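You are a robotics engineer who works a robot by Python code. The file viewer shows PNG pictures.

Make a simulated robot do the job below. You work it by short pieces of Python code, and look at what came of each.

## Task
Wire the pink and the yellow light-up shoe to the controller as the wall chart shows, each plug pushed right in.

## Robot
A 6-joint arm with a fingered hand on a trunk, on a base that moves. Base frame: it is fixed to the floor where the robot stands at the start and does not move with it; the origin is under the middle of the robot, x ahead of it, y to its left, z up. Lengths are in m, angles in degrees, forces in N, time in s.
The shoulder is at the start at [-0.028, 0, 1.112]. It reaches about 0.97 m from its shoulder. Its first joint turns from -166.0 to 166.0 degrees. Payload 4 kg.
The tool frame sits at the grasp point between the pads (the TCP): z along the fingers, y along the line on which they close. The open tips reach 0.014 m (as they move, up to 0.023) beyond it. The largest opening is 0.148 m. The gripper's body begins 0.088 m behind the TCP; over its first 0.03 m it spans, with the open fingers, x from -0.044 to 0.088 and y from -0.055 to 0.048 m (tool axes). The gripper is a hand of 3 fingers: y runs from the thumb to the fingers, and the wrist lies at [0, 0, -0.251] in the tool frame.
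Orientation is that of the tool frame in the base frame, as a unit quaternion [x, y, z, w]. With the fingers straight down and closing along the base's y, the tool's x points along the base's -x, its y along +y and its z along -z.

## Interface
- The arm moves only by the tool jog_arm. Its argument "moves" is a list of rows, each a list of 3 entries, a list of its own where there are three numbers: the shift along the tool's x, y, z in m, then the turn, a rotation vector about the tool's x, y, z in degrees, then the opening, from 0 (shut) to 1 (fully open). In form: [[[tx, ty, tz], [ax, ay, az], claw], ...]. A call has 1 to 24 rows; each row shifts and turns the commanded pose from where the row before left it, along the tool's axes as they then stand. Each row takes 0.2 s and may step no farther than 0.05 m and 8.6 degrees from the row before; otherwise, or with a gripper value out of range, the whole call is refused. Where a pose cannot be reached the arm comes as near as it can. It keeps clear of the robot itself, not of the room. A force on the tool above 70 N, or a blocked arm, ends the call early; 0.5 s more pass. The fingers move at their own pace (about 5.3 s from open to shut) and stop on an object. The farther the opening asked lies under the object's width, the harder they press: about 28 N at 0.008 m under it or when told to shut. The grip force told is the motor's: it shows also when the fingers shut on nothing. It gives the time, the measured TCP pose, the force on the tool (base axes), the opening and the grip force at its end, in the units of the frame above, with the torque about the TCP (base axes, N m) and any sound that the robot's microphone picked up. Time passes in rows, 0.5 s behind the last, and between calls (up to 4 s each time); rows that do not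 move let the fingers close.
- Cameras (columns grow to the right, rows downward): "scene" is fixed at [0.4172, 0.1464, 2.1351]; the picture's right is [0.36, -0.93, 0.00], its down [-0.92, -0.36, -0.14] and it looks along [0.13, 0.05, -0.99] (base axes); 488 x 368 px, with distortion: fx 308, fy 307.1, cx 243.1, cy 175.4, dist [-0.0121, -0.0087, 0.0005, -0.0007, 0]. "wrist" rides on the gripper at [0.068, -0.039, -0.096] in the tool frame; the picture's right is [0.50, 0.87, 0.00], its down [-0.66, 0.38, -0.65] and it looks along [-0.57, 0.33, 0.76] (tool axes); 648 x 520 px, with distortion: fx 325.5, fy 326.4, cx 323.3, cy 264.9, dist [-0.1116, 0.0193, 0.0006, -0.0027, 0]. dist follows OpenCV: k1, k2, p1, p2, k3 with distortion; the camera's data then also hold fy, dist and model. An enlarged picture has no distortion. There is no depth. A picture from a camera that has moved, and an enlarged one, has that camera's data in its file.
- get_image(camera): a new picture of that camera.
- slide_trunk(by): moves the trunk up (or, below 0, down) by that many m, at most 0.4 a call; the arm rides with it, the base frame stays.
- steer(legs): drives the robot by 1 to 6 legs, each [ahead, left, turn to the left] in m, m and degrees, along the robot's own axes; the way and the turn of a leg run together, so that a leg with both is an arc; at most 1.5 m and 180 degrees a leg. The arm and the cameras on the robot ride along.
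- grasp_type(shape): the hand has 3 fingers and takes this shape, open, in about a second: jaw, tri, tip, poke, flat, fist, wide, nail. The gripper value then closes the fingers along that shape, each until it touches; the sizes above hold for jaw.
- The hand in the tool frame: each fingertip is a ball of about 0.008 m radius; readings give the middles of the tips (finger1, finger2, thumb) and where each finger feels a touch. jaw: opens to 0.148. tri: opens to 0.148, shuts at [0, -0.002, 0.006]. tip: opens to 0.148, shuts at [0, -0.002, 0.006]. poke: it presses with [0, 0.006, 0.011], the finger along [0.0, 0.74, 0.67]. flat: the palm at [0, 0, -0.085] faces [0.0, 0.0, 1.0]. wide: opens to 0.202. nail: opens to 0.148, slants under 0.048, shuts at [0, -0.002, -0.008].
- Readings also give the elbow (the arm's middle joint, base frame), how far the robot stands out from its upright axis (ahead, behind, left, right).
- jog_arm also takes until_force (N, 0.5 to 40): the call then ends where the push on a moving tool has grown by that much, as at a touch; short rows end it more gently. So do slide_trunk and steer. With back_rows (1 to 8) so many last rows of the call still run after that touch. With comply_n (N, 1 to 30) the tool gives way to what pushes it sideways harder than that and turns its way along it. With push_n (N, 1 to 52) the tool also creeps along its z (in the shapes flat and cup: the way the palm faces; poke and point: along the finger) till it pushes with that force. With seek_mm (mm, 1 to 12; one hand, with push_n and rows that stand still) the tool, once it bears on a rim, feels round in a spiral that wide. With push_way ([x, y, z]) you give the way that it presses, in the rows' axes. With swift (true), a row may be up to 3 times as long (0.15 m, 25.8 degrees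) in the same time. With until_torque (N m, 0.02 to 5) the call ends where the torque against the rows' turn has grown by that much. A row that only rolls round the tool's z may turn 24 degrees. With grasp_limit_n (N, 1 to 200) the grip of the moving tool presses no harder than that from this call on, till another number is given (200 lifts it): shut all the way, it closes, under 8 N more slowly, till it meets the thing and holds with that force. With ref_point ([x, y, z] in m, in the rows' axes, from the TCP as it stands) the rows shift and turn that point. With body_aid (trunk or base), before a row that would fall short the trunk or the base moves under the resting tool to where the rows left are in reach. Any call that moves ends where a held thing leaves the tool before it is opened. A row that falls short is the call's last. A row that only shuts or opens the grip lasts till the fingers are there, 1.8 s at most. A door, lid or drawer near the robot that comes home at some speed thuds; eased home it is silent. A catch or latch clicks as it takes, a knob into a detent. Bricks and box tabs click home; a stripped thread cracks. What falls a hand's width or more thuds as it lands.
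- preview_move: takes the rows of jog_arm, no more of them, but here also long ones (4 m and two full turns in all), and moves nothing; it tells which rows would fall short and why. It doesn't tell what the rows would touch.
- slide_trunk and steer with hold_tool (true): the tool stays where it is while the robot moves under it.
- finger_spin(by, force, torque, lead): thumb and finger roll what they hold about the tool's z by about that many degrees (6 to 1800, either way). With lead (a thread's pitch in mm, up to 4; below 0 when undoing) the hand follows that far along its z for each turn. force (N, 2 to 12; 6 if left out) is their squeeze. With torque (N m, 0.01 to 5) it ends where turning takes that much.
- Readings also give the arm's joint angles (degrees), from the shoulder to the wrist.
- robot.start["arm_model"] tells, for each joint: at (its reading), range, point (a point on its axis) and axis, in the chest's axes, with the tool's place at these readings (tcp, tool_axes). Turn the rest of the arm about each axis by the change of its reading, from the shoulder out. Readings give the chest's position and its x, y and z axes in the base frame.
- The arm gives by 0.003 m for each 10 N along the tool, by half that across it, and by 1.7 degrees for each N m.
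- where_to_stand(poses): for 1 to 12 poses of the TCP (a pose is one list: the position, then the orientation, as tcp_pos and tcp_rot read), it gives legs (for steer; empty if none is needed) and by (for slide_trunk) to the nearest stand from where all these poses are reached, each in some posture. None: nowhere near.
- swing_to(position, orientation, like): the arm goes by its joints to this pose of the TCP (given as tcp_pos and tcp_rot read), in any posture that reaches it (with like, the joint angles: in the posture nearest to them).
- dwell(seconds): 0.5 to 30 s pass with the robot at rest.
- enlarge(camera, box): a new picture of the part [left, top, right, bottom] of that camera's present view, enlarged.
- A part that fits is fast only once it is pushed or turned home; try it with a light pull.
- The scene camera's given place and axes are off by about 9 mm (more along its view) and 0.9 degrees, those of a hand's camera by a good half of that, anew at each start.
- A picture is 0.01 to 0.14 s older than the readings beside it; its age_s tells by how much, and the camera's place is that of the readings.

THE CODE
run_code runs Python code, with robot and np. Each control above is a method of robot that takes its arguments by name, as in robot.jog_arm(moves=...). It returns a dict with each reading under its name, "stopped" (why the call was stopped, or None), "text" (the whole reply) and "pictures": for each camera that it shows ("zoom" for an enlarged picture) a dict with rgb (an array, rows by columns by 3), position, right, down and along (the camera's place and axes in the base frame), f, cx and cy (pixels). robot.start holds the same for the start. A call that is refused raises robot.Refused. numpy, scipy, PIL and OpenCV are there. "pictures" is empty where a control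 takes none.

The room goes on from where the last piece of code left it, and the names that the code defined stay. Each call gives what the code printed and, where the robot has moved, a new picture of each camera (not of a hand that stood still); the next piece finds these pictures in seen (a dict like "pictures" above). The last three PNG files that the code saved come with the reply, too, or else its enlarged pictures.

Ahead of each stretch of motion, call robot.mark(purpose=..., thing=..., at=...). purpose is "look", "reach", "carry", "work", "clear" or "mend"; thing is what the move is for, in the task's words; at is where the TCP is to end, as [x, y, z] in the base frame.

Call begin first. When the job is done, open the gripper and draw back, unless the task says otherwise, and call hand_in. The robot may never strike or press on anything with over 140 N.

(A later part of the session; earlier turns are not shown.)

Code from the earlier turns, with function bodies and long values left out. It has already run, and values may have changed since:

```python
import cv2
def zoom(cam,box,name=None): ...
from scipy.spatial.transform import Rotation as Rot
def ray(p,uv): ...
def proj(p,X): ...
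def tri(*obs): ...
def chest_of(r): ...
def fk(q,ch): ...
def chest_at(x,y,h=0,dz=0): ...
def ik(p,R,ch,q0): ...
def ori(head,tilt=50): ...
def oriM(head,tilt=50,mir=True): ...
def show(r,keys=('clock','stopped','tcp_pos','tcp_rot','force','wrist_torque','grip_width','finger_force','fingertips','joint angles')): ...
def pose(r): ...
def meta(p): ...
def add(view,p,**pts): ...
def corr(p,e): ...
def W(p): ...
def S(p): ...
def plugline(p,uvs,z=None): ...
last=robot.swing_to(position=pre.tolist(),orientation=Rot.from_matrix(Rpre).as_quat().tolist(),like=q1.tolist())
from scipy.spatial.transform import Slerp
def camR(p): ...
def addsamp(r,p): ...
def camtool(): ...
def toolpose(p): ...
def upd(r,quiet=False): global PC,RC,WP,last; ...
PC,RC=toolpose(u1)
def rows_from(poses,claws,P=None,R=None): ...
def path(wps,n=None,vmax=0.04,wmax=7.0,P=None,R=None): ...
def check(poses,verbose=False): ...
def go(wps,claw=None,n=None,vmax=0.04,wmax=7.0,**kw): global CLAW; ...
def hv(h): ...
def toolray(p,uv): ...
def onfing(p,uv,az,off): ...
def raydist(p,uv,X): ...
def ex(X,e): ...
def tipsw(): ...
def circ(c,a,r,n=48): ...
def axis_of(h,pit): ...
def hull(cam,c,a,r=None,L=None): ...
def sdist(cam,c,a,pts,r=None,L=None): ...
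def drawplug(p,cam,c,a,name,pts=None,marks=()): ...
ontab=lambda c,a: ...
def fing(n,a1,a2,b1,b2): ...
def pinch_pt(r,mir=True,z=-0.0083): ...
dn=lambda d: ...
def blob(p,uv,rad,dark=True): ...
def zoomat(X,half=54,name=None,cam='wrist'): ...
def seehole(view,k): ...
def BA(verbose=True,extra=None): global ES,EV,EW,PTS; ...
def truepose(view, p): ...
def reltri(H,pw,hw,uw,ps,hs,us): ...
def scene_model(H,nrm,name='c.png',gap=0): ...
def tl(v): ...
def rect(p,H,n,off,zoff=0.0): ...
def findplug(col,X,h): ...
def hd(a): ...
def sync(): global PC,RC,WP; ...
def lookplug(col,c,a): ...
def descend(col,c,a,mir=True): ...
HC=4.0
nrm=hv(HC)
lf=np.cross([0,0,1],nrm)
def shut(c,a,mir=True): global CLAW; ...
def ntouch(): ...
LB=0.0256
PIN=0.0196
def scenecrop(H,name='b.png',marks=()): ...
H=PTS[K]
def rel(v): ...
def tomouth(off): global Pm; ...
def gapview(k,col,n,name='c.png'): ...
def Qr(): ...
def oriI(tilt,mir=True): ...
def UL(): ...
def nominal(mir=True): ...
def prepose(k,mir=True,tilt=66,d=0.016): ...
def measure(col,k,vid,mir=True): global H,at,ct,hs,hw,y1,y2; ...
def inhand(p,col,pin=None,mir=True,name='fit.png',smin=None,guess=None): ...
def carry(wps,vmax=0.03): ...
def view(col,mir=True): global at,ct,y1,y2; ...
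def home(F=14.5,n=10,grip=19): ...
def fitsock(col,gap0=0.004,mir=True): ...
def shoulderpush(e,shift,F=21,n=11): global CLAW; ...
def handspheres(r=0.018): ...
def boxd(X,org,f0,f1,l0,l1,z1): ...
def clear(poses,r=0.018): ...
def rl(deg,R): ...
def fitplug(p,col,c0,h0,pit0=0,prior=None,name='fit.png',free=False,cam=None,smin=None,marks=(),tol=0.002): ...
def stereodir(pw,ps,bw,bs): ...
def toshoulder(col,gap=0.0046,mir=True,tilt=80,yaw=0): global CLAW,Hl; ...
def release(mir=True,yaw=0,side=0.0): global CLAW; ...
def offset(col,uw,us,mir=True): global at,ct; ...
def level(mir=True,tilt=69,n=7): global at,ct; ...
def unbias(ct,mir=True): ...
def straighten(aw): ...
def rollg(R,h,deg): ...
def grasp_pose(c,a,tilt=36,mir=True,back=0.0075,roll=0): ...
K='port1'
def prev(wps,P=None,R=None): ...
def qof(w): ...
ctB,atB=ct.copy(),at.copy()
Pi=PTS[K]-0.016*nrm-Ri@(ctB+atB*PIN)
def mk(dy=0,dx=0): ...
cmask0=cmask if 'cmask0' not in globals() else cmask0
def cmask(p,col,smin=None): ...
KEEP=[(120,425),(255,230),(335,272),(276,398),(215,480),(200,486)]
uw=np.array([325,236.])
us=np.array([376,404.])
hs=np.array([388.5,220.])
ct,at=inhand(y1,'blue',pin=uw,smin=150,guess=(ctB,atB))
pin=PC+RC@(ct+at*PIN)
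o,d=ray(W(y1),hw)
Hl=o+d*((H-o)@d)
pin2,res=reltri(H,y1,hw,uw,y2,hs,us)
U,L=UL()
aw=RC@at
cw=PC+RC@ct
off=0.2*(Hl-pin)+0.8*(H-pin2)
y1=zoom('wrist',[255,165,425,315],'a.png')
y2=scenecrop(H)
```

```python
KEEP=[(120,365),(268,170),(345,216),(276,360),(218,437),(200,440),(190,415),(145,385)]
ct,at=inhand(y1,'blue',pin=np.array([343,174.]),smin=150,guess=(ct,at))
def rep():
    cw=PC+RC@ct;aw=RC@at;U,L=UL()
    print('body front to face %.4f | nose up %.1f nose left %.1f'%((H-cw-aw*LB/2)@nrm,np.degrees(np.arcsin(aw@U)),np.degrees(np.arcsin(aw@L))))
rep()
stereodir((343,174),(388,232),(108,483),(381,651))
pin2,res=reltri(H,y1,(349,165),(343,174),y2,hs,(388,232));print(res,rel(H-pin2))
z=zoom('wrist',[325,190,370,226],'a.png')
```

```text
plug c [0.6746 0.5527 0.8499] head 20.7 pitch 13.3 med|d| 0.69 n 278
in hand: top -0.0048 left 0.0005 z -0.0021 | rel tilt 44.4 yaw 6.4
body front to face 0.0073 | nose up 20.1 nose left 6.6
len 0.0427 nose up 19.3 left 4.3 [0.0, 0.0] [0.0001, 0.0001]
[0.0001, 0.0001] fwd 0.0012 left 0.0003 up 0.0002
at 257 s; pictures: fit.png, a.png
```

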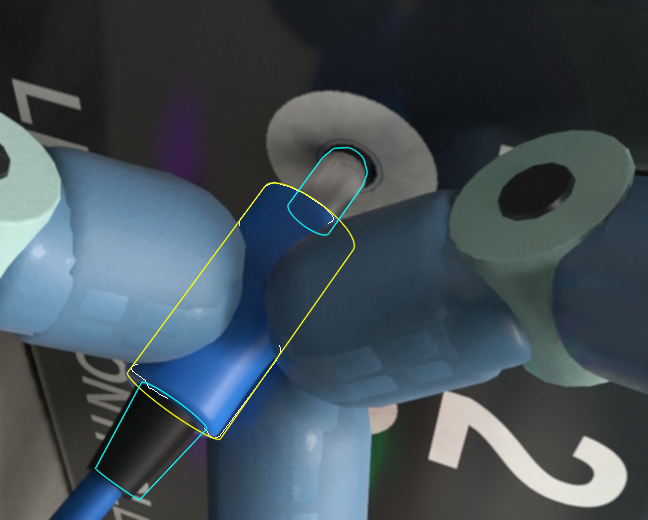

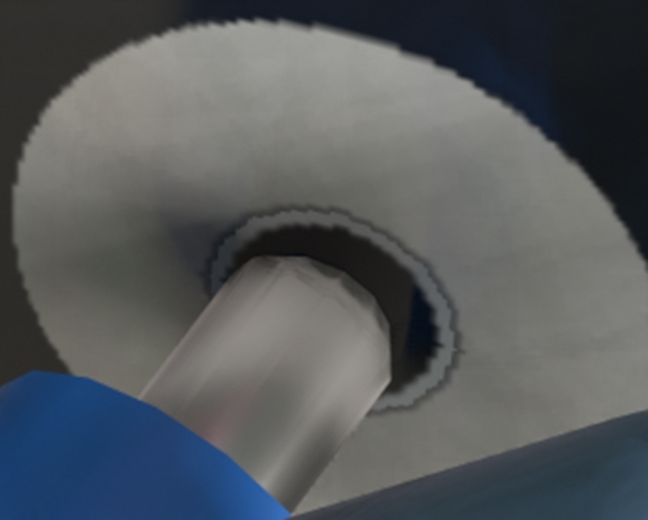

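```python
def level2(mir=True,tilt=69,n=7,pu=None,pl=None):
    global ct,at
    U,L=UL();aw=RC@at
    pu=np.degrees(np.arcsin(aw@U)) if pu is None else pu;pl=np.degrees(np.arcsin(aw@L)) if pl is None else pl;pl=np.clip(pl-0.7,-7,7)
    Pe=PC+U*(0.00041*pu+0.0007)+L*0.00034*pl
    Re=Rot.from_rotvec(-U*np.radians(0.4*pl)).as_matrix()@oriI(tilt,mir)
    sl=Slerp([0,1],Rot.from_matrix([RC,Re]))
    poses=[(PC,RC)]+[(PC+(Pe-PC)*min(1,k/(n-1)),sl(k/n).as_matrix()) for k in range(1,n+1)]
    print('shift',rel(Pe-PC));assert check(poses)
    upd(robot.jog_arm(moves=rows_from(poses,[0]*len(poses)),push_n=3.5,push_way=(poses[n//2][1].T@nrm).tolist()))
    top=np.array([0.866,0.5,0]);ct=-0.005*top+np.array([0,0,ct[2]-0.001]);at=RC.T@nrm
level2(pu=19.8,pl=5.5)
sync();y1=zoom('wrist',[255,165,425,315],'a.png');y2=scenecrop(H)
```

```text
shift fwd -0.0000 left 0.0061 up 0.0066
rows 8 ik err 0.0 max dq 0.6 min [-61.  64.   0.  78.  79. -72. -11.] max [-60.  66.   0.  79.  82. -68.  -8.]
clock: 259.3
tcp_pos: [0.6786, 0.5618, 0.8599]
force: [-4.7, -0.8, -0.4]
wrist_torque: [-0.02, 0.04, -0.04]
grip_width: 0.0093
finger_force: 6.5
fingertips: [[0.0042, 0.0033, -0.011], [-0.0115, 0.007, -0.0076], [0.0001, -0.0141, -0.0096]]
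touch: [[-0.0012, -0.0014, -0.0043], [-0.01, 0.0013, -0.0027], [-0.0048, -0.0086, -0.0035]]
joint angles: [-60.7, 66.2, 0.0, 77.6, 78.7, -71.5, -8.2]
joints allow a turn about the tool's z of: [180.0, -160.0]
PC [0.6789 0.562  0.8601]
at 260 s; pictures: scene, wrist, a.png, b.png
```

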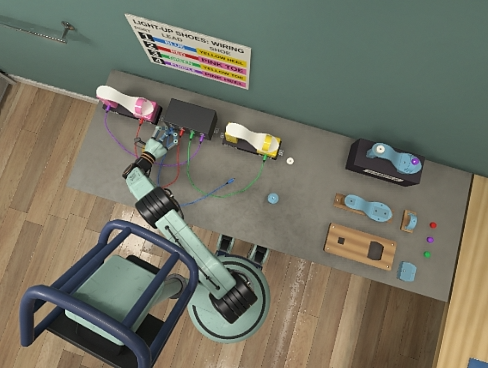

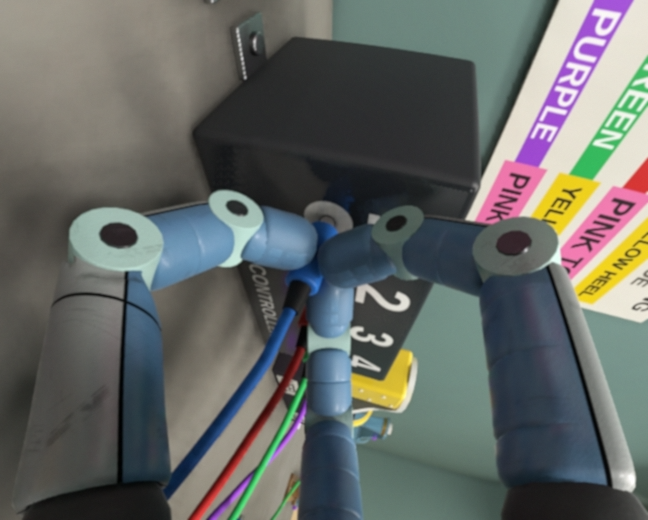

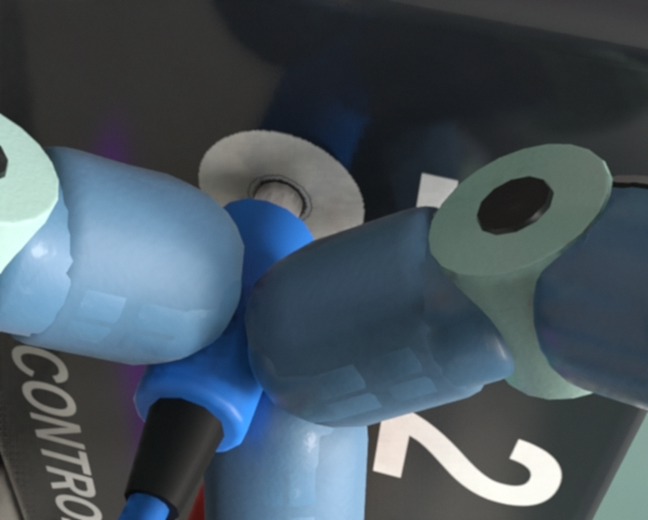

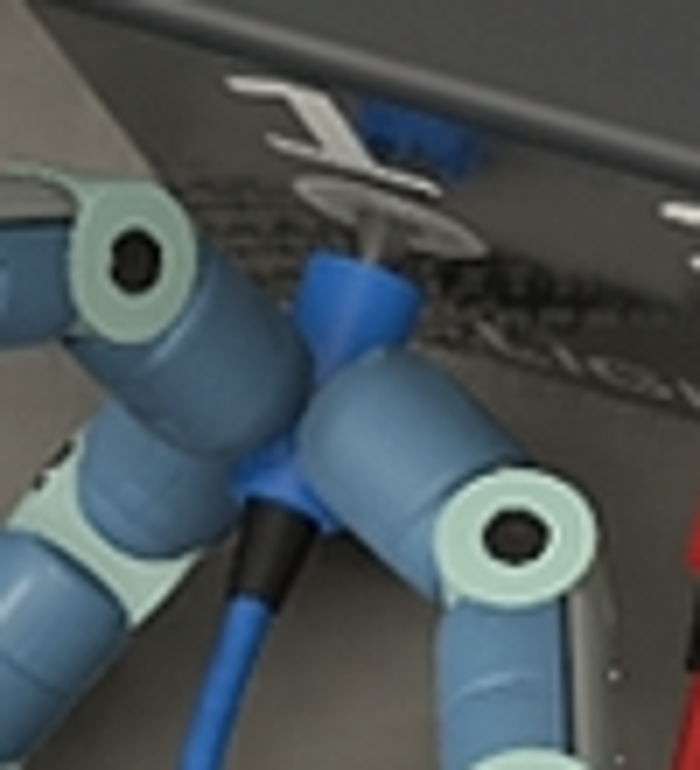

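```python
KEEP=[(125,400),(145,360),(222,196),(270,196),(318,238),(263,390),(243,446),(215,458),(135,425)]
ct,at=inhand(y1,'blue',smin=150,guess=(ct,at));rep()
stereodir((280,200),(388.5,220),(152,507),(254,600))
```

```text
plug c [0.674  0.5594 0.8555] head 3.9 pitch -0.7 med|d| 0.39 n 249
in hand: top -0.0066 left 0.0003 z -0.0030 | rel tilt 69.7 yaw 2.2
body front to face 0.0066 | nose up -0.6 nose left 0.3
len 0.0424 nose up -0.2 left -0.2 [0.0003, 0.0003] [0.0002, 0.0002]
at 260 s; pictures: fit.png
```

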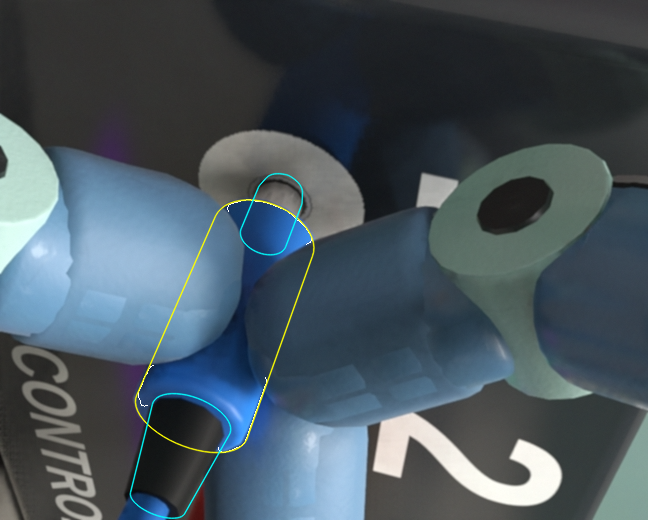

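```python
home(F=8,n=6,grip=11)
sync();y1=zoom('wrist',[255,165,425,315],'a.png');y2=scenecrop(H)
ct,at=inhand(y1,'blue',smin=150,guess=(ct,at));rep();g=gapview(K,'blue',nrm,name=None)
```

```text
clock: 261.0
tcp_pos: [0.6811, 0.5622, 0.8602]
force: [-8.3, -1.1, 0.1]
mean force: [-5.71, -1.14, -1.59]
wrist_torque: [-0.01, 0.04, -0.06]
grip_width: 0.0095
finger_force: 11.5
fingertips: [[0.0034, 0.002, -0.0125], [-0.0115, 0.007, -0.0076], [-0.0004, -0.0138, -0.0082]]
touch: [[-0.0023, -0.0012, -0.0062], [-0.0109, -0.0004, -0.0022], [-0.0051, -0.009, -0.0023]]
joint angles: [-60.6, 66.4, 0.0, 77.2, 78.7, -71.4, -8.5]
joints allow a turn about the tool's z of: [180.0, -160.0]
PC [0.6803 0.5613 0.8589]
moved fwd 0.0014 left -0.0008 up -0.0012
plug c [0.6734 0.5608 0.8548] head -1.6 pitch -1.3 med|d| 0.53 n 253
in hand: top -0.0058 left 0.0019 z -0.0053 | rel tilt 73.1 yaw -2.1
body front to face 0.0071 | nose up -4.1 nose left -4.0
port1 front edge -5.2  rear edge -31.4  boot end -41.4 mm
at 261 s; pictures: scene, wrist, a.png, b.png, fit.png
```

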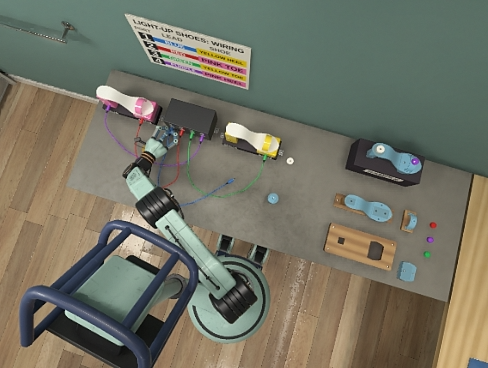

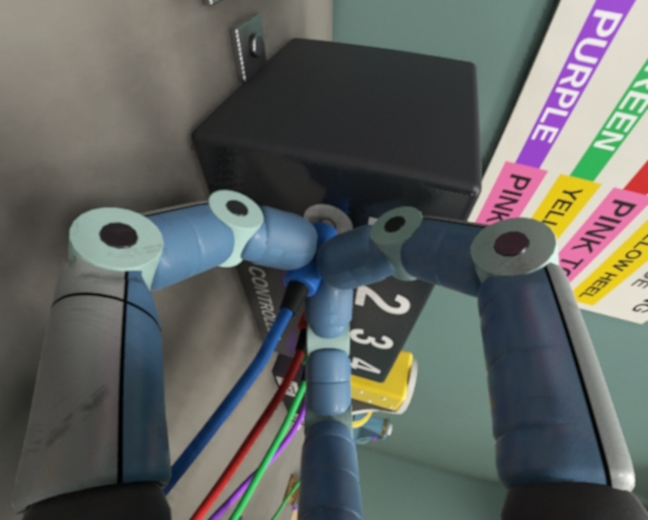

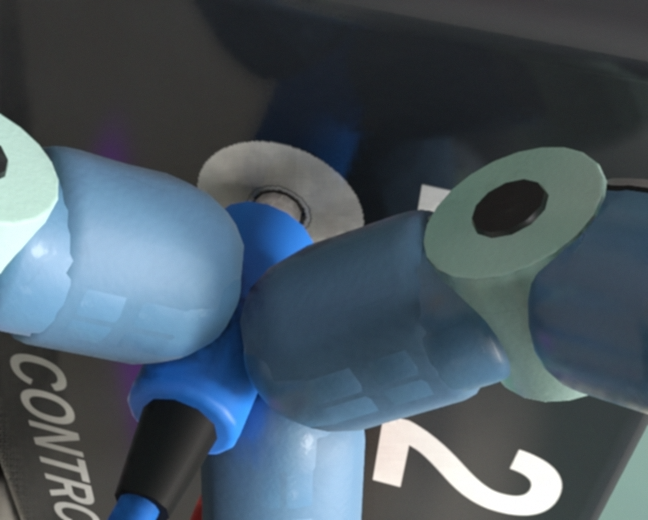

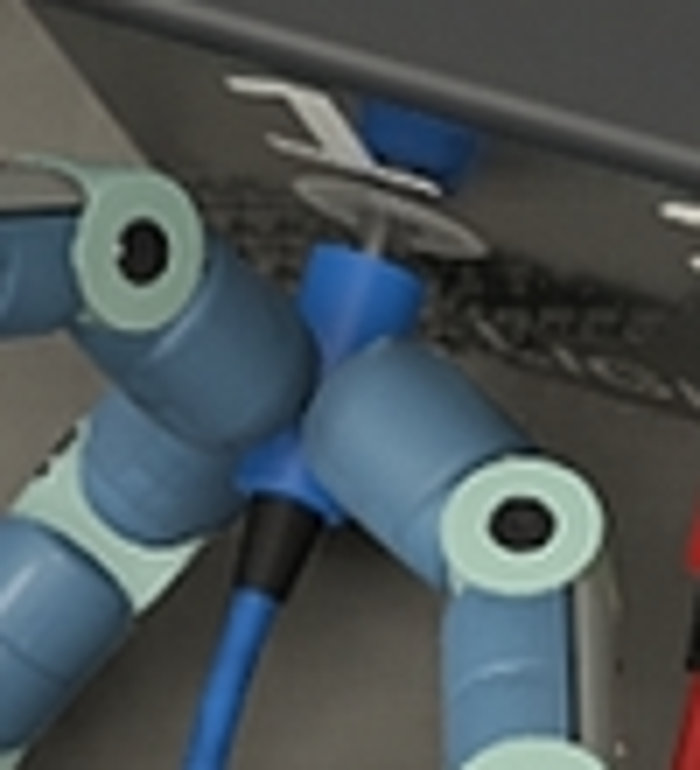

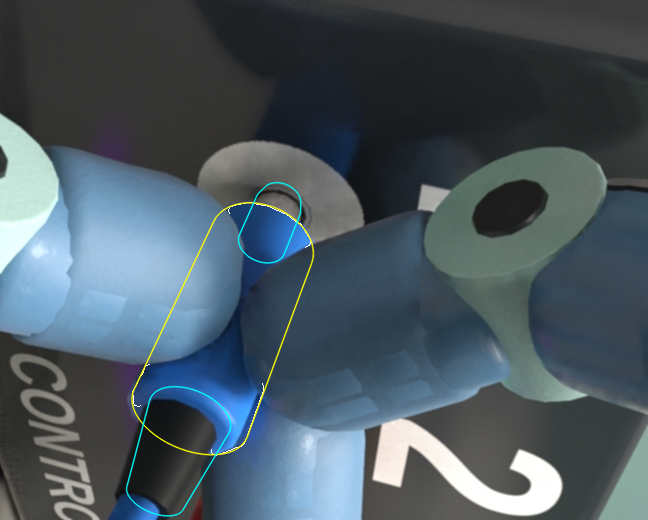

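```python
KEEP=[(126,402),(145,362),(222,200),(270,200),(315,240),(258,393),(234,446),(212,456),(138,422)]
ct,at=inhand(y1,'blue',smin=165,guess=(ct,at),name=None);rep()
d_=stereodir((280,210),(388.5,220),(140,509),(257,592))
ct=unbias(ct);at=RC.T@d_;rep()
print('hole by plug vs PTS',rel(PC+RC@ct+d_*(LB/2+0.0053)-H))
KEEP=None;ROLL=-23
e,aw=toshoulder('blue',gap=0.0053,tilt=78)
y2=scenecrop(H);g=gapview(K,'blue',nrm,name=None)
```

```text
plug c [0.6765 0.557  0.8537] head 4.3 pitch 0.9 med|d| 0.47 n 234
in hand: top -0.0076 left -0.0007 z -0.0015 | rel tilt 68.1 yaw 1.6
body front to face 0.0043 | nose up 0.9 nose left -0.3
len 0.0414 nose up 0.9 left -1.7 [0.0002, 0.0002] [0.0007, 0.0007]
body front to face 0.0055 | nose up 0.9 nose left -1.7
hole by plug vs PTS fwd -0.0002 left 0.0008 up -0.0012
rows 6 ik err 0.0 max dq 5.9 min [-61.  66.   0.  78.  66. -75.  -7.] max [-61.  66.   0.  87.  78. -71.  12.]
{'table': (0.004, 4), 'ctrl': (0.004, 0), 'gold': (0.024, 5)}
clock: 263.1
tcp_pos: [0.6594, 0.5584, 0.8564]
force: [-0.4, 0.4, 0.1]
wrist_torque: [0.01, 0.0, 0.0]
grip_width: 0.0164
finger_force: 0.1
fingertips: [[0.0146, 0.0075, -0.0084], [-0.0137, 0.0093, -0.0077], [0.0, -0.0167, -0.0084]]
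joint angles: [-61.1, 65.9, 0.0, 87.2, 66.1, -75.7, 12.7]
joints allow a turn about the tool's z of: [160.0, -180.0]
PC [0.6584 0.5575 0.8554]
err fwd -0.0010 left 0.0002 up 0.0012
plug c [0.6765 0.5578 0.8538] head 3.9 pitch 2.1 med|d| 0.74 n 411
to go fwd 0.0028 left -0.0009 up -0.0022
port1 front edge -5.3  rear edge -31.6  boot end -41.6 mm
at 263 s; pictures: scene, wrist, a.png, fit.png, b.png
```

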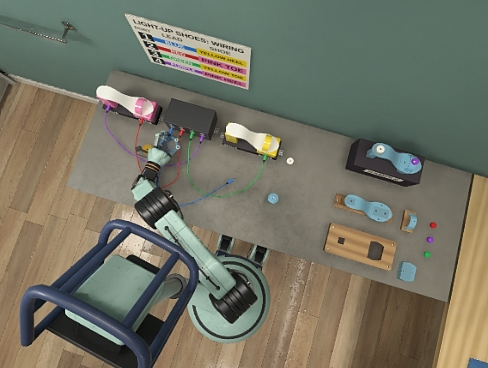

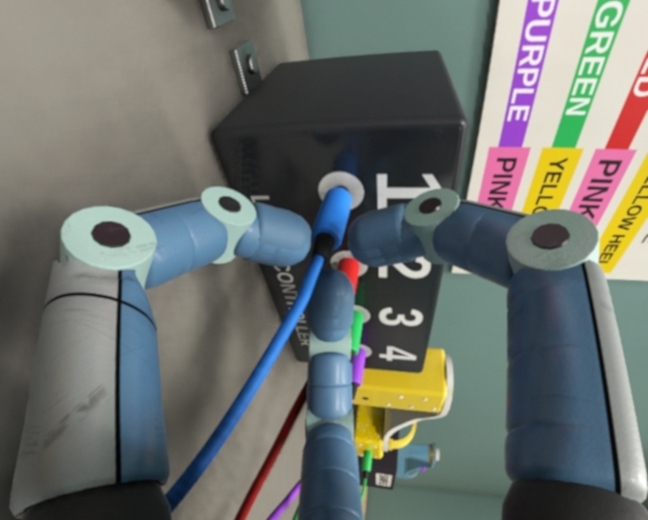

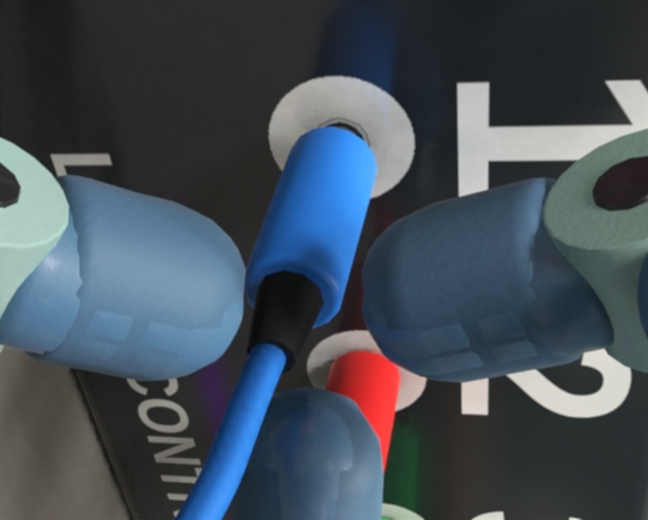

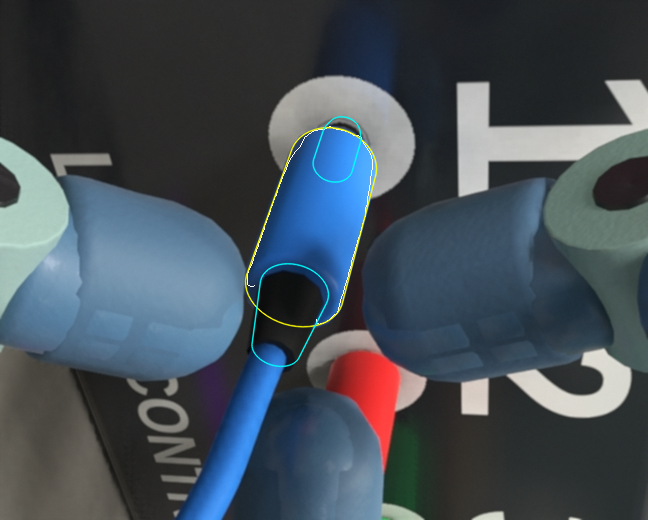

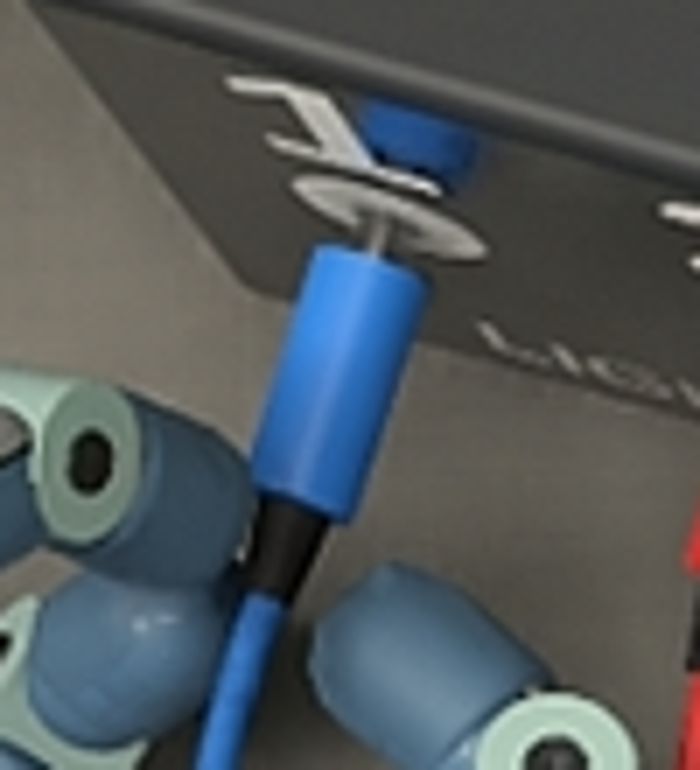

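```python
shoulderpush(nrm*0.002+lf*-0.0002+np.array([0,0,-0.0014]),np.array([0,0,0.0008]))
g=gapview(K,'blue',nrm)
```

```text
[[0.0066, 0.0042, -0.0079], [-0.0077, 0.0049, -0.0067], [0.0, -0.0105, -0.0081]] [[0.0033, 0.0019, -0.0003], [-0.0035, 0.0004, -0.0069], [-0.0015, -0.0038, -0.0063]] 0.0022 None
clock: 266.8
tcp_pos: [0.6673, 0.5586, 0.8549]
force: [-20.4, -1.1, 3.0]
mean force: [-15.78, -1.62, 3.28]
wrist_torque: [-0.04, -0.04, -0.08]
grip_width: 0.0025
finger_force: 14.2
fingertips: [[0.0069, 0.003, -0.0087], [-0.0083, 0.0048, -0.0079], [-0.0001, -0.008, -0.0084]]
touch: [[0.0013, 0.0024, -0.0024], [-0.0045, 0.0008, -0.0032], [-0.0013, -0.0036, -0.0053]]
joint angles: [-60.3, 66.4, 0.0, 85.8, 65.5, -75.0, 11.8]
joints allow a turn about the tool's z of: [160.0, -180.0]
heard: snap
PC [0.6677 0.5583 0.8556]
moved fwd 0.0071 left 0.0000 up 0.0008
port1 front edge 0.3  rear edge -24.6  boot end -41.8 mm
at 267 s; pictures: scene, wrist, c.png
```

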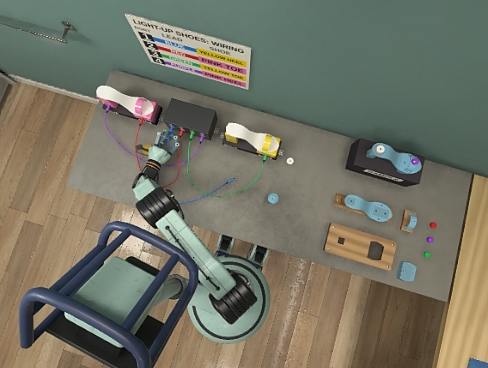

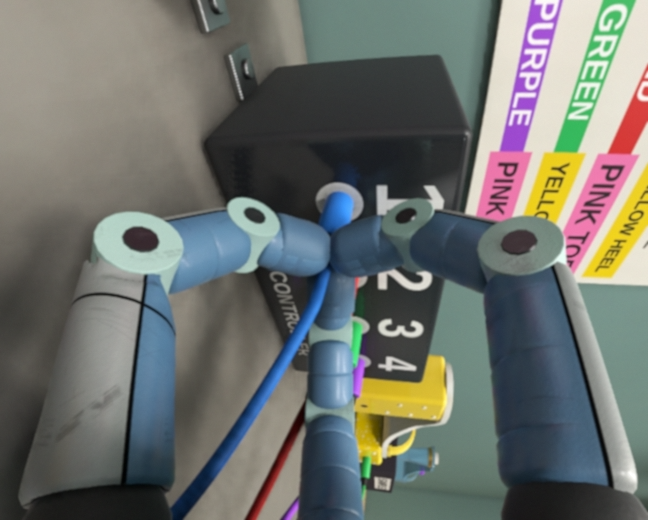

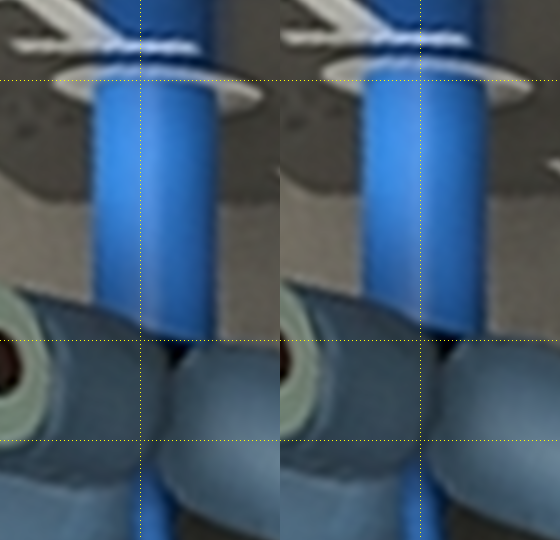

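```python
c,a=findplug('blue',(0.575,0.235,0.807),-40);a=hv(hd(a))
zoom('scene',[140,110,300,230],'a.png')
Pg,Rg=grasp_pose(c,a);print(Pg)
P1=PC-nrm*0.027+[0,0,0.016];R1=rl(ROLL*0.6,oriM(HC,72))
wps=[(P1+[-0.012,-0.004,0.05],rl(-6,oriM(2,64))),((0.60,0.40,0.95),oriM(hd(a)*0.45,48)),(Pg+[0.002,0.02,0.07],oriM(hd(a)*0.92,37)),(Pg+[0,0,0.022],Rg)]
ps=path(wps,vmax=0.045,P=P1,R=R1);check([(P1,R1)]+ps+[(Pg,Rg)],True);clear(ps);print(prev([(P1,R1)]+ps+[(Pg,Rg)]))
```

```text
plug c [0.5654 0.244  0.807 ] head -36.7 pitch -0.0 med|d| 0.65 n 77
[0.5685 0.2417 0.8085]
rows 16 ik err 0.0 max dq 7.2 min [-63.  26.   0.  92.  70. -70.  17.] max [-41.  60.   0. 130. 100. -40.  48.]
[[-62.  60.   0.  92.  70. -70.  19.]
 [-63.  58.   0.  93.  71. -69.  19.]
 [-63.  55.   0.  95.  74. -66.  19.]
 [-63.  49.   0.  97.  78. -62.  19.]
 [-63.  46.   0.  98.  85. -60.  17.]
 [-62.  41.   0. 103.  89. -59.  18.]
 [-60.  36.   0. 109.  93. -56.  20.]
 [-58.  31.   0. 115.  96. -54.  21.]
 [-55.  28.   0. 119.  99. -52.  22.]
 [-53.  26.   0. 123. 100. -49.  25.]
 [-49.  26.   0. 127.  99. -46.  29.]
 [-46.  28.   0. 129.  98. -43.  33.]
 [-43.  31.   0. 130.  95. -41.  38.]
 [-42.  34.   0. 129.  92. -41.  43.]
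 [-41.  35.   0. 129.  90. -40.  44.]
 [-41.  39.   0. 128.  87. -40.  48.]]
{'table': (0.02, 13), 'ctrl': (0.045, 0), 'gold': (0.036, 0)}
every row is in reach
at 267 s; pictures: scene, wrist, b.png, a.png
```

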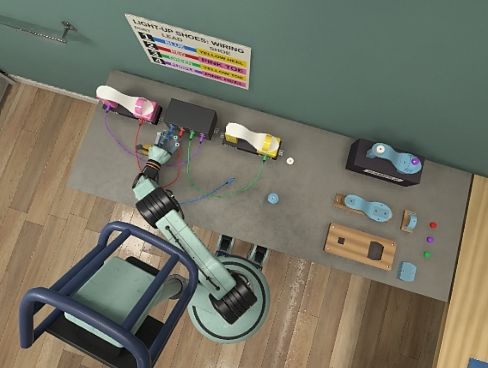

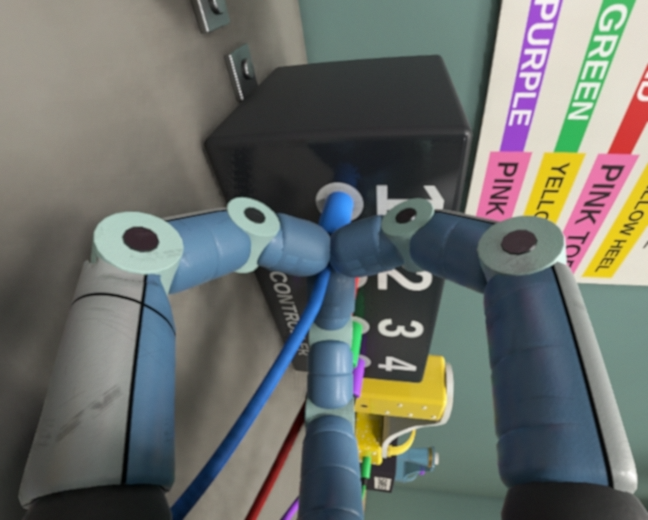

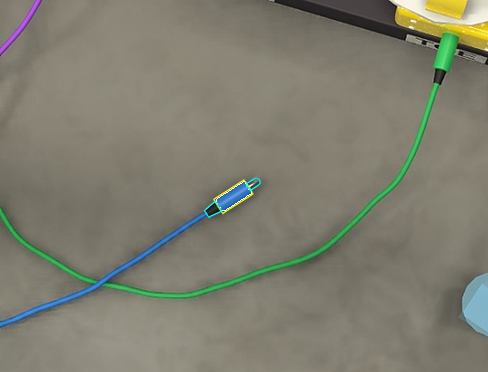

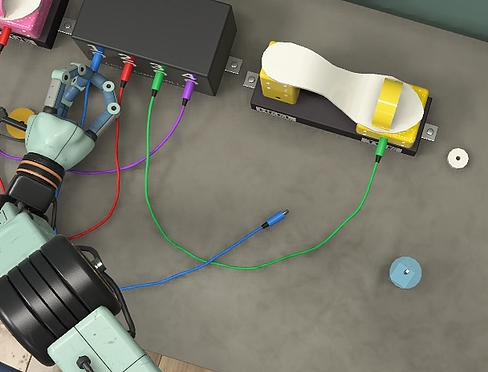

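```python
robot.mark(purpose='clear',thing='blue lead plug in port 1',at=(P1+[-0.012,-0.004,0.05]).tolist())
release(side=0.002)
if ntouch()==0:
    robot.mark(purpose='reach',thing='blue lead free plug',at=Pg.tolist())
    wps=[(PC+[-0.012,0.002,0.05],rl(-6,oriM(2,64))),((0.605,0.40,0.945),oriM(hd(a)*0.4,48)),(Pg+[0.002,0.02,0.07],oriM(hd(a)*0.92,37)),(Pg+[0,0,0.022],Rg)]
    t=prev(path(wps,vmax=0.04));print(t);assert t.startswith('every')
    go(wps,vmax=0.04)
    c,a=lookplug('blue',c,a)
    g=gapview('port1','blue',nrm)
```

```text
{'table': (0.006, 0), 'ctrl': (0.02, 0), 'gold': (0.026, 0)}
clock: 268.5
tcp_pos: [0.649, 0.5573, 0.8701]
force: [0.0, -0.4, -0.1]
wrist_torque: [0.03, 0.03, -0.03]
grip_width: 0.0217
finger_force: 0.0
fingertips: [[0.0159, 0.0099, -0.0084], [-0.0181, 0.01, -0.0081], [-0.0002, -0.0182, -0.0086]]
joint angles: [-61.9, 59.9, 0.0, 91.7, 69.8, -69.3, 18.7]
joints allow a turn about the tool's z of: [150.0, -190.0]
PC [0.6476 0.5574 0.8711]
every row is in reach
rows 14 ik err 0.0 max dq 7.1 min [-63.  26.   0.  93.  71. -68.  16.] max [-41.  58.   0. 130.  98. -41.  44.]
clock: 271.5
tcp_pos: [0.5697, 0.2428, 0.8295]
force: [-0.1, 0.0, 0.3]
wrist_torque: [0.01, -0.04, 0.0]
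grip_width: 0.0202
finger_force: 0.1
fingertips: [[0.0159, 0.0099, -0.0084], [-0.016, 0.0094, -0.0076], [-0.0002, -0.0182, -0.0086]]
joint angles: [-41.7, 35.1, 0.0, 129.1, 91.4, -40.7, 43.4]
joints allow a turn about the tool's z of: [130.0, -210.0]
PC [0.5688 0.2434 0.8304]
err [ 0.0003  0.0017 -0.0001] [-0.2189  0.3215 -0.0894]
plug c [0.5654 0.2432 0.8065] head -39.6 pitch -0.2 med|d| 1.27 n 240
pinch rel plug: along -0.0096 left 0.0015 z 0.0250
port1 front edge 0.3  rear edge -25.6  boot end -35.6 mm
at 272 s; pictures: scene, wrist, fit.png, c.png
```

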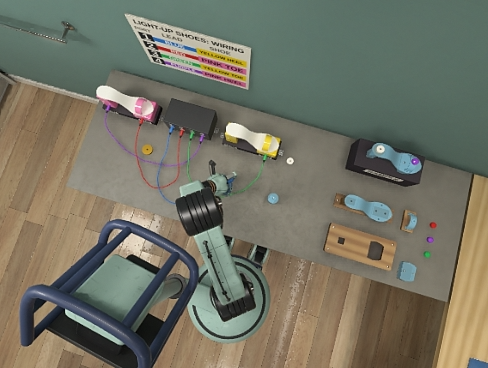

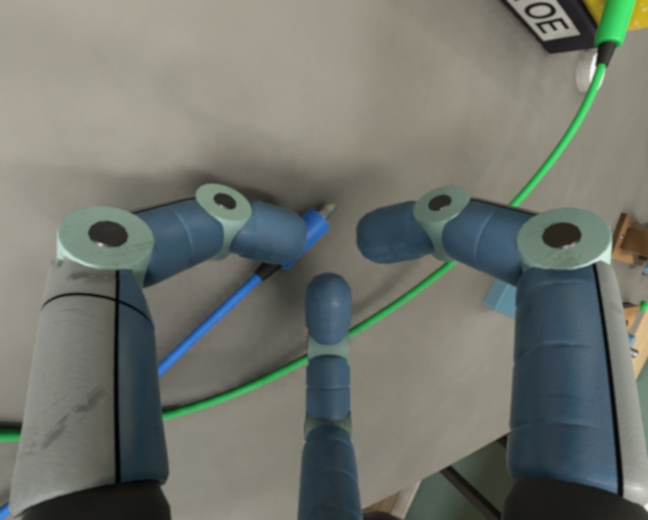

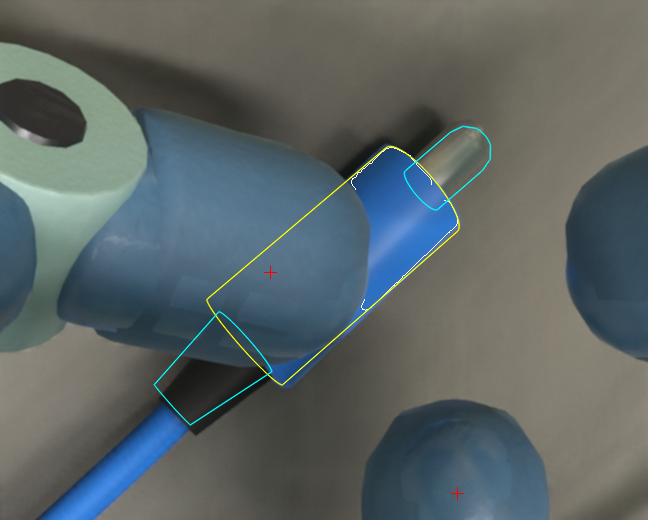

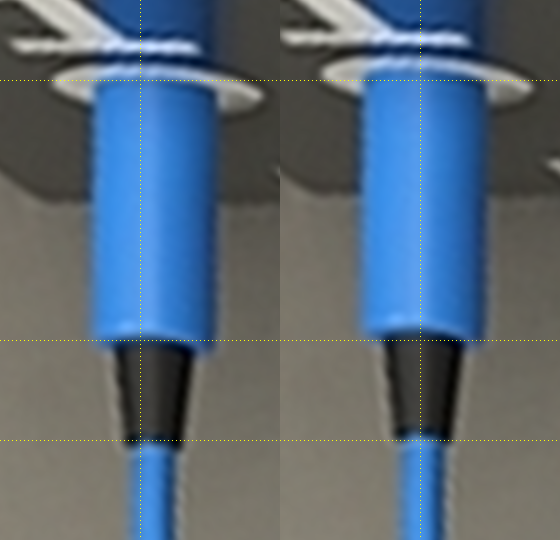

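```python
a=hv(-37.7);c=c+np.array([-0.0002,-0.0003,0]);cprev=c.copy()
c,a=descend('blue',c,a)
```

```text
rows 9 ik err 0.0 max dq 1.2 min [-42.  35.   0. 128.  87. -41.  44.] max [-41.  40.   0. 129.  91. -41.  49.]
clock: 273.6
tcp_pos: [0.5675, 0.2406, 0.8086]
force: [0.5, -0.2, 0.9]
wrist_torque: [-0.01, 0.02, 0.01]
grip_width: 0.0207
finger_force: 0.1
fingertips: [[0.0159, 0.0099, -0.0084], [-0.0141, 0.0101, -0.0081], [-0.0002, -0.0182, -0.0086]]
touch: [-, [-0.0377, 0.017, -0.0072], [-0.0049, -0.042, -0.0071]]
joint angles: [-41.1, 38.6, 0.0, 128.7, 87.3, -40.5, 49.0]
joints allow a turn about the tool's z of: [120.0, -220.0]
stopped in row 8: the force on the tool changed by as much as was asked; the commanded pose now lies on the row's line, as far along as the tool got
PC [0.5679 0.2407 0.8083]
err [-0.0003  0.0002  0.0058] [ 0.2739 -0.0315  0.0764]
plug c [0.5655 0.2434 0.8071] head -35.4 pitch 1.1 med|d| 1.57 n 455
pinch rel plug: along -0.0080 left -0.0005 z 0.0031
at 274 s; pictures: scene, wrist, fit.png
```

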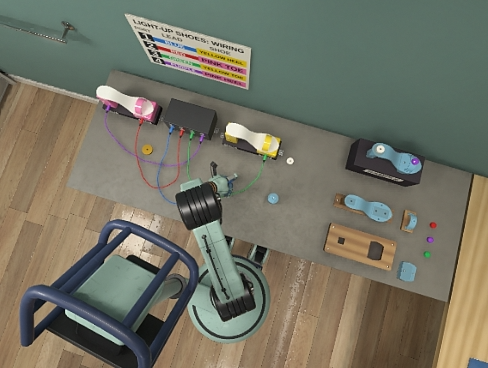

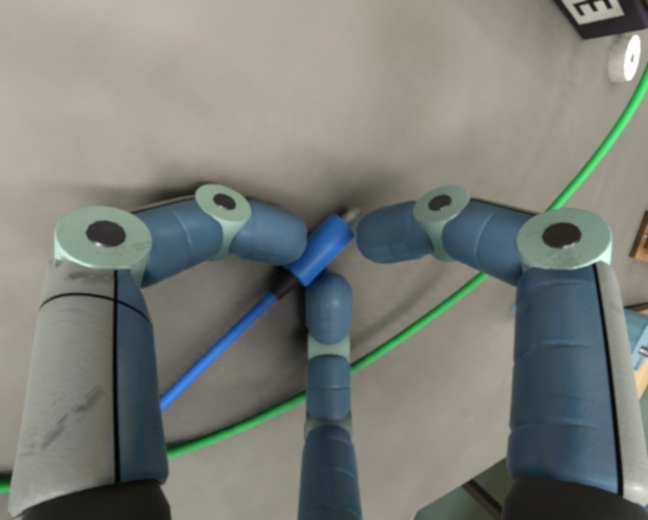

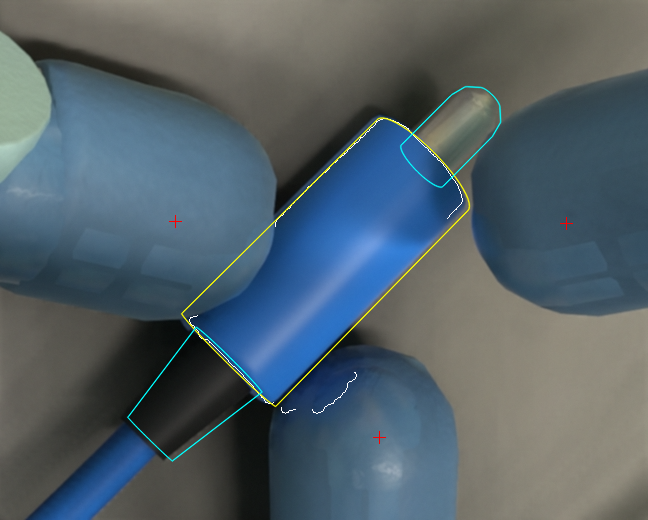

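```python
a=hv(-37);shut(c,a);print(ntouch(),last['grip_width'])
sync();y1=zoom('wrist',[255,165,425,315],'a.png')
K='yheel'
for ROLL in (0,-10,-18,-25):
    Pi,Ri=prepose(K)
    wps=[((0.615,0.268,0.872),rl(ROLL*0.4,oriM(-16,50))),(Pi+[-0.016,-0.001,0.011],Ri),(Pi,Ri)]
    ps=path(wps,vmax=0.025,P=PC+[0,0,0.017]);print(ROLL,Pi);check(ps);clear(ps,0.013)
    ex_=[(Pi+0.02*nrm+[0,0,0.008],oriI(69)),(Pi+0.002*nrm+[0,0,0.004],oriI(78)),(Pi+0.01*nrm+[0,0,0.004],oriI(78))]
    clear(ex_,0.014);print(qof(wps+ex_)[2:]);print(prev(ps+ex_))
```

```text
clock: 275.8
tcp_pos: [0.568, 0.2403, 0.8087]
force: [0.1, 0.1, 0.8]
mean force: [0.01, -0.11, 1.48]
wrist_torque: [-0.02, 0.01, 0.01]
grip_width: 0.0073
finger_force: 5.9
fingertips: [[0.0062, 0.0047, -0.0106], [-0.0102, 0.008, -0.0078], [0.0004, -0.0143, -0.0069]]
touch: [[0.0021, -0.0005, -0.0032], [-0.0084, 0.0022, -0.001], [-0.0054, -0.0087, -0.0001]]
joint angles: [-41.1, 38.6, 0.0, 128.7, 87.2, -40.6, 49.0]
joints allow a turn about the tool's z of: [120.0, -220.0]
PC [0.5685 0.2404 0.8091]
3 0.0073
0 [0.6921 0.2952 0.8523]
rows 11 ik err 0.0 max dq 8.9 min [-43.  33.   0. 129.  30. -72.  46.] max [-33.  47.   0. 134.  89. -41.  58.]
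{'table': (0.02, 0), 'yheel': (0.016, 10)}
{'table': (0.025, 1), 'yheel': (-0.003, 0)}
[[-33.  47.   0. 129.  30. -71.  57.   0.]
 [-32.  48.   0. 126.  29. -72.  57.   0.]
 [-33.  55.   0. 127.  30. -88.  60.   0.]
 [-33.  55.   0. 126.  29. -87.  60.   0.]]
every row is in reach
-10 [0.6921 0.2944 0.8524]
rows 11 ik err 0.0 max dq 8.3 min [-44.  34.   0. 127.  37. -71.  44.] max [-35.  48.   0. 132.  89. -41.  47.]
{'table': (0.02, 0), 'yheel': (0.016, 10)}
{'table': (0.017, 2), 'yheel': (-0.003, 0)}
[[-35.  48.   0. 127.  37. -71.  46.   0.]
 [-34.  48.   0. 125.  35. -72.  45.   0.]
 [-35.  55.   0. 126.  33. -87.  50.   0.]
 [-34.  55.   0. 125.  33. -86.  50.   0.]]
every row is in reach
-18 [0.6922 0.2938 0.8525]
rows 11 ik err 0.0 max dq 7.9 min [-45.  34.   0. 126.  42. -72.  37.] max [-37.  48.   0. 131.  89. -41.  45.]
{'table': (0.017, 10), 'yheel': (0.016, 10)}
{'table': (0.011, 2), 'yheel': (-0.003, 0)}
[[-37.  48.   0. 126.  42. -71.  37.   0.]
 [-35.  49.   0. 124.  40. -73.  37.   0.]
 [-35.  55.   0. 125.  36. -87.  42.   0.]
 [-35.  55.   0. 124.  35. -87.  41.   0.]]
every row is in reach
-25 [0.6922 0.2933 0.8527]
rows 12 ik err 0.0 max dq 6.8 min [-46.  35.   0. 124.  46. -73.  29.] max [-38.  49.   0. 130.  90. -41.  45.]
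{'table': (0.012, 11), 'yheel': (0.016, 11)}
{'table': (0.006, 1), 'yheel': (-0.003, 0)}
[[-38.  49.   0. 124.  46. -72.  29.   0.]
 [-36.  50.   0. 122.  43. -74.  29.   0.]
 [-36.  56.   0. 125.  38. -88.  35.   0.]
 [-35.  56.   0. 124.  37. -87.  34.   0.]]
every row is in reach
at 276 s; pictures: scene, wrist, a.png
```

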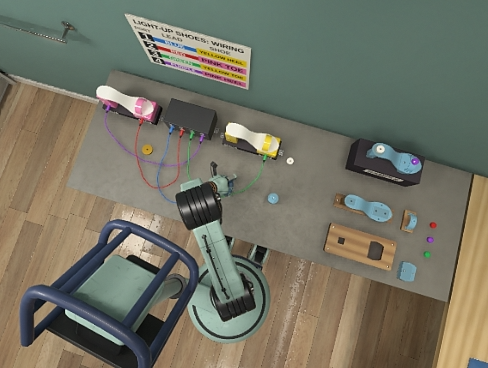

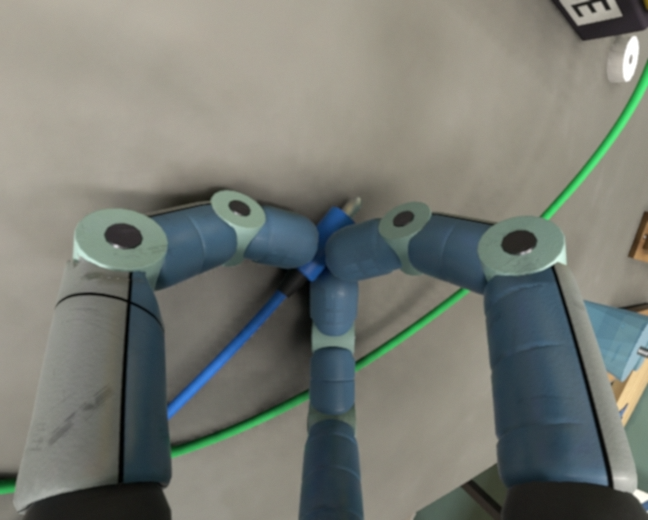

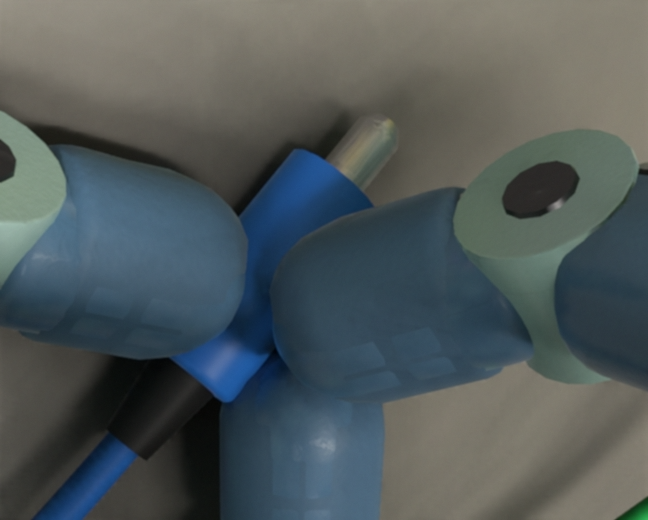

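```python
ROLL=-18;Pi,Ri=prepose(K,d=0.018)
robot.mark(purpose='carry',thing='blue lead plug to the yellow heel socket',at=Pi.tolist())
carry([((0.615,0.268,0.872),rl(ROLL*0.4,oriM(-16,50))),(Pi+[-0.016,-0.001,0.011],Ri),(Pi,Ri)],vmax=0.025)
KEEP=[(150,405),(265,200),(360,255),(276,398),(225,465),(205,470)]
measure('blue',K,'w8')
```

```text
rows 14 ik err 0.0 max dq 7.9 min [-45.  34.   0. 126.  42. -72.  37.] max [-37.  48.   0. 131.  90. -41.  48.]
clock: 278.9
tcp_pos: [0.6944, 0.2936, 0.8534]
force: [-0.1, 0.5, -0.4]
wrist_torque: [-0.02, 0.0, -0.04]
grip_width: 0.0078
finger_force: 4.5
fingertips: [[0.0062, 0.0046, -0.0095], [-0.0113, 0.0077, -0.0084], [0.0005, -0.0139, -0.0075]]
touch: [[0.0035, -0.0015, -0.0012], [-0.0096, 0.0017, -0.0013], [-0.0053, -0.0091, -0.0006]]
joint angles: [-36.8, 48.2, 0.0, 125.5, 42.7, -70.6, 36.5]
joints allow a turn about the tool's z of: [130.0, -210.0]
PC [0.6942 0.2938 0.8535]
err [0.004  0.0001 0.0009]
plug c [0.6941 0.2944 0.8508] head 26.3 pitch 19.6 med|d| 1.06 n 241
in hand: top -0.0021 left 0.0013 z 0.0009 | rel tilt 39.4 yaw 13.8
wrist hole pred [370.3 177.2] seen [361.7 161. ] dia 6.1 pin [336.4 203.9]
scene hole [386.6 217.7] pin pred [296.6 315.6] | fwd 0.0126 left -0.0060 up -0.0006
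at 279 s; pictures: scene, wrist, a.png, fit.png, b.png
```

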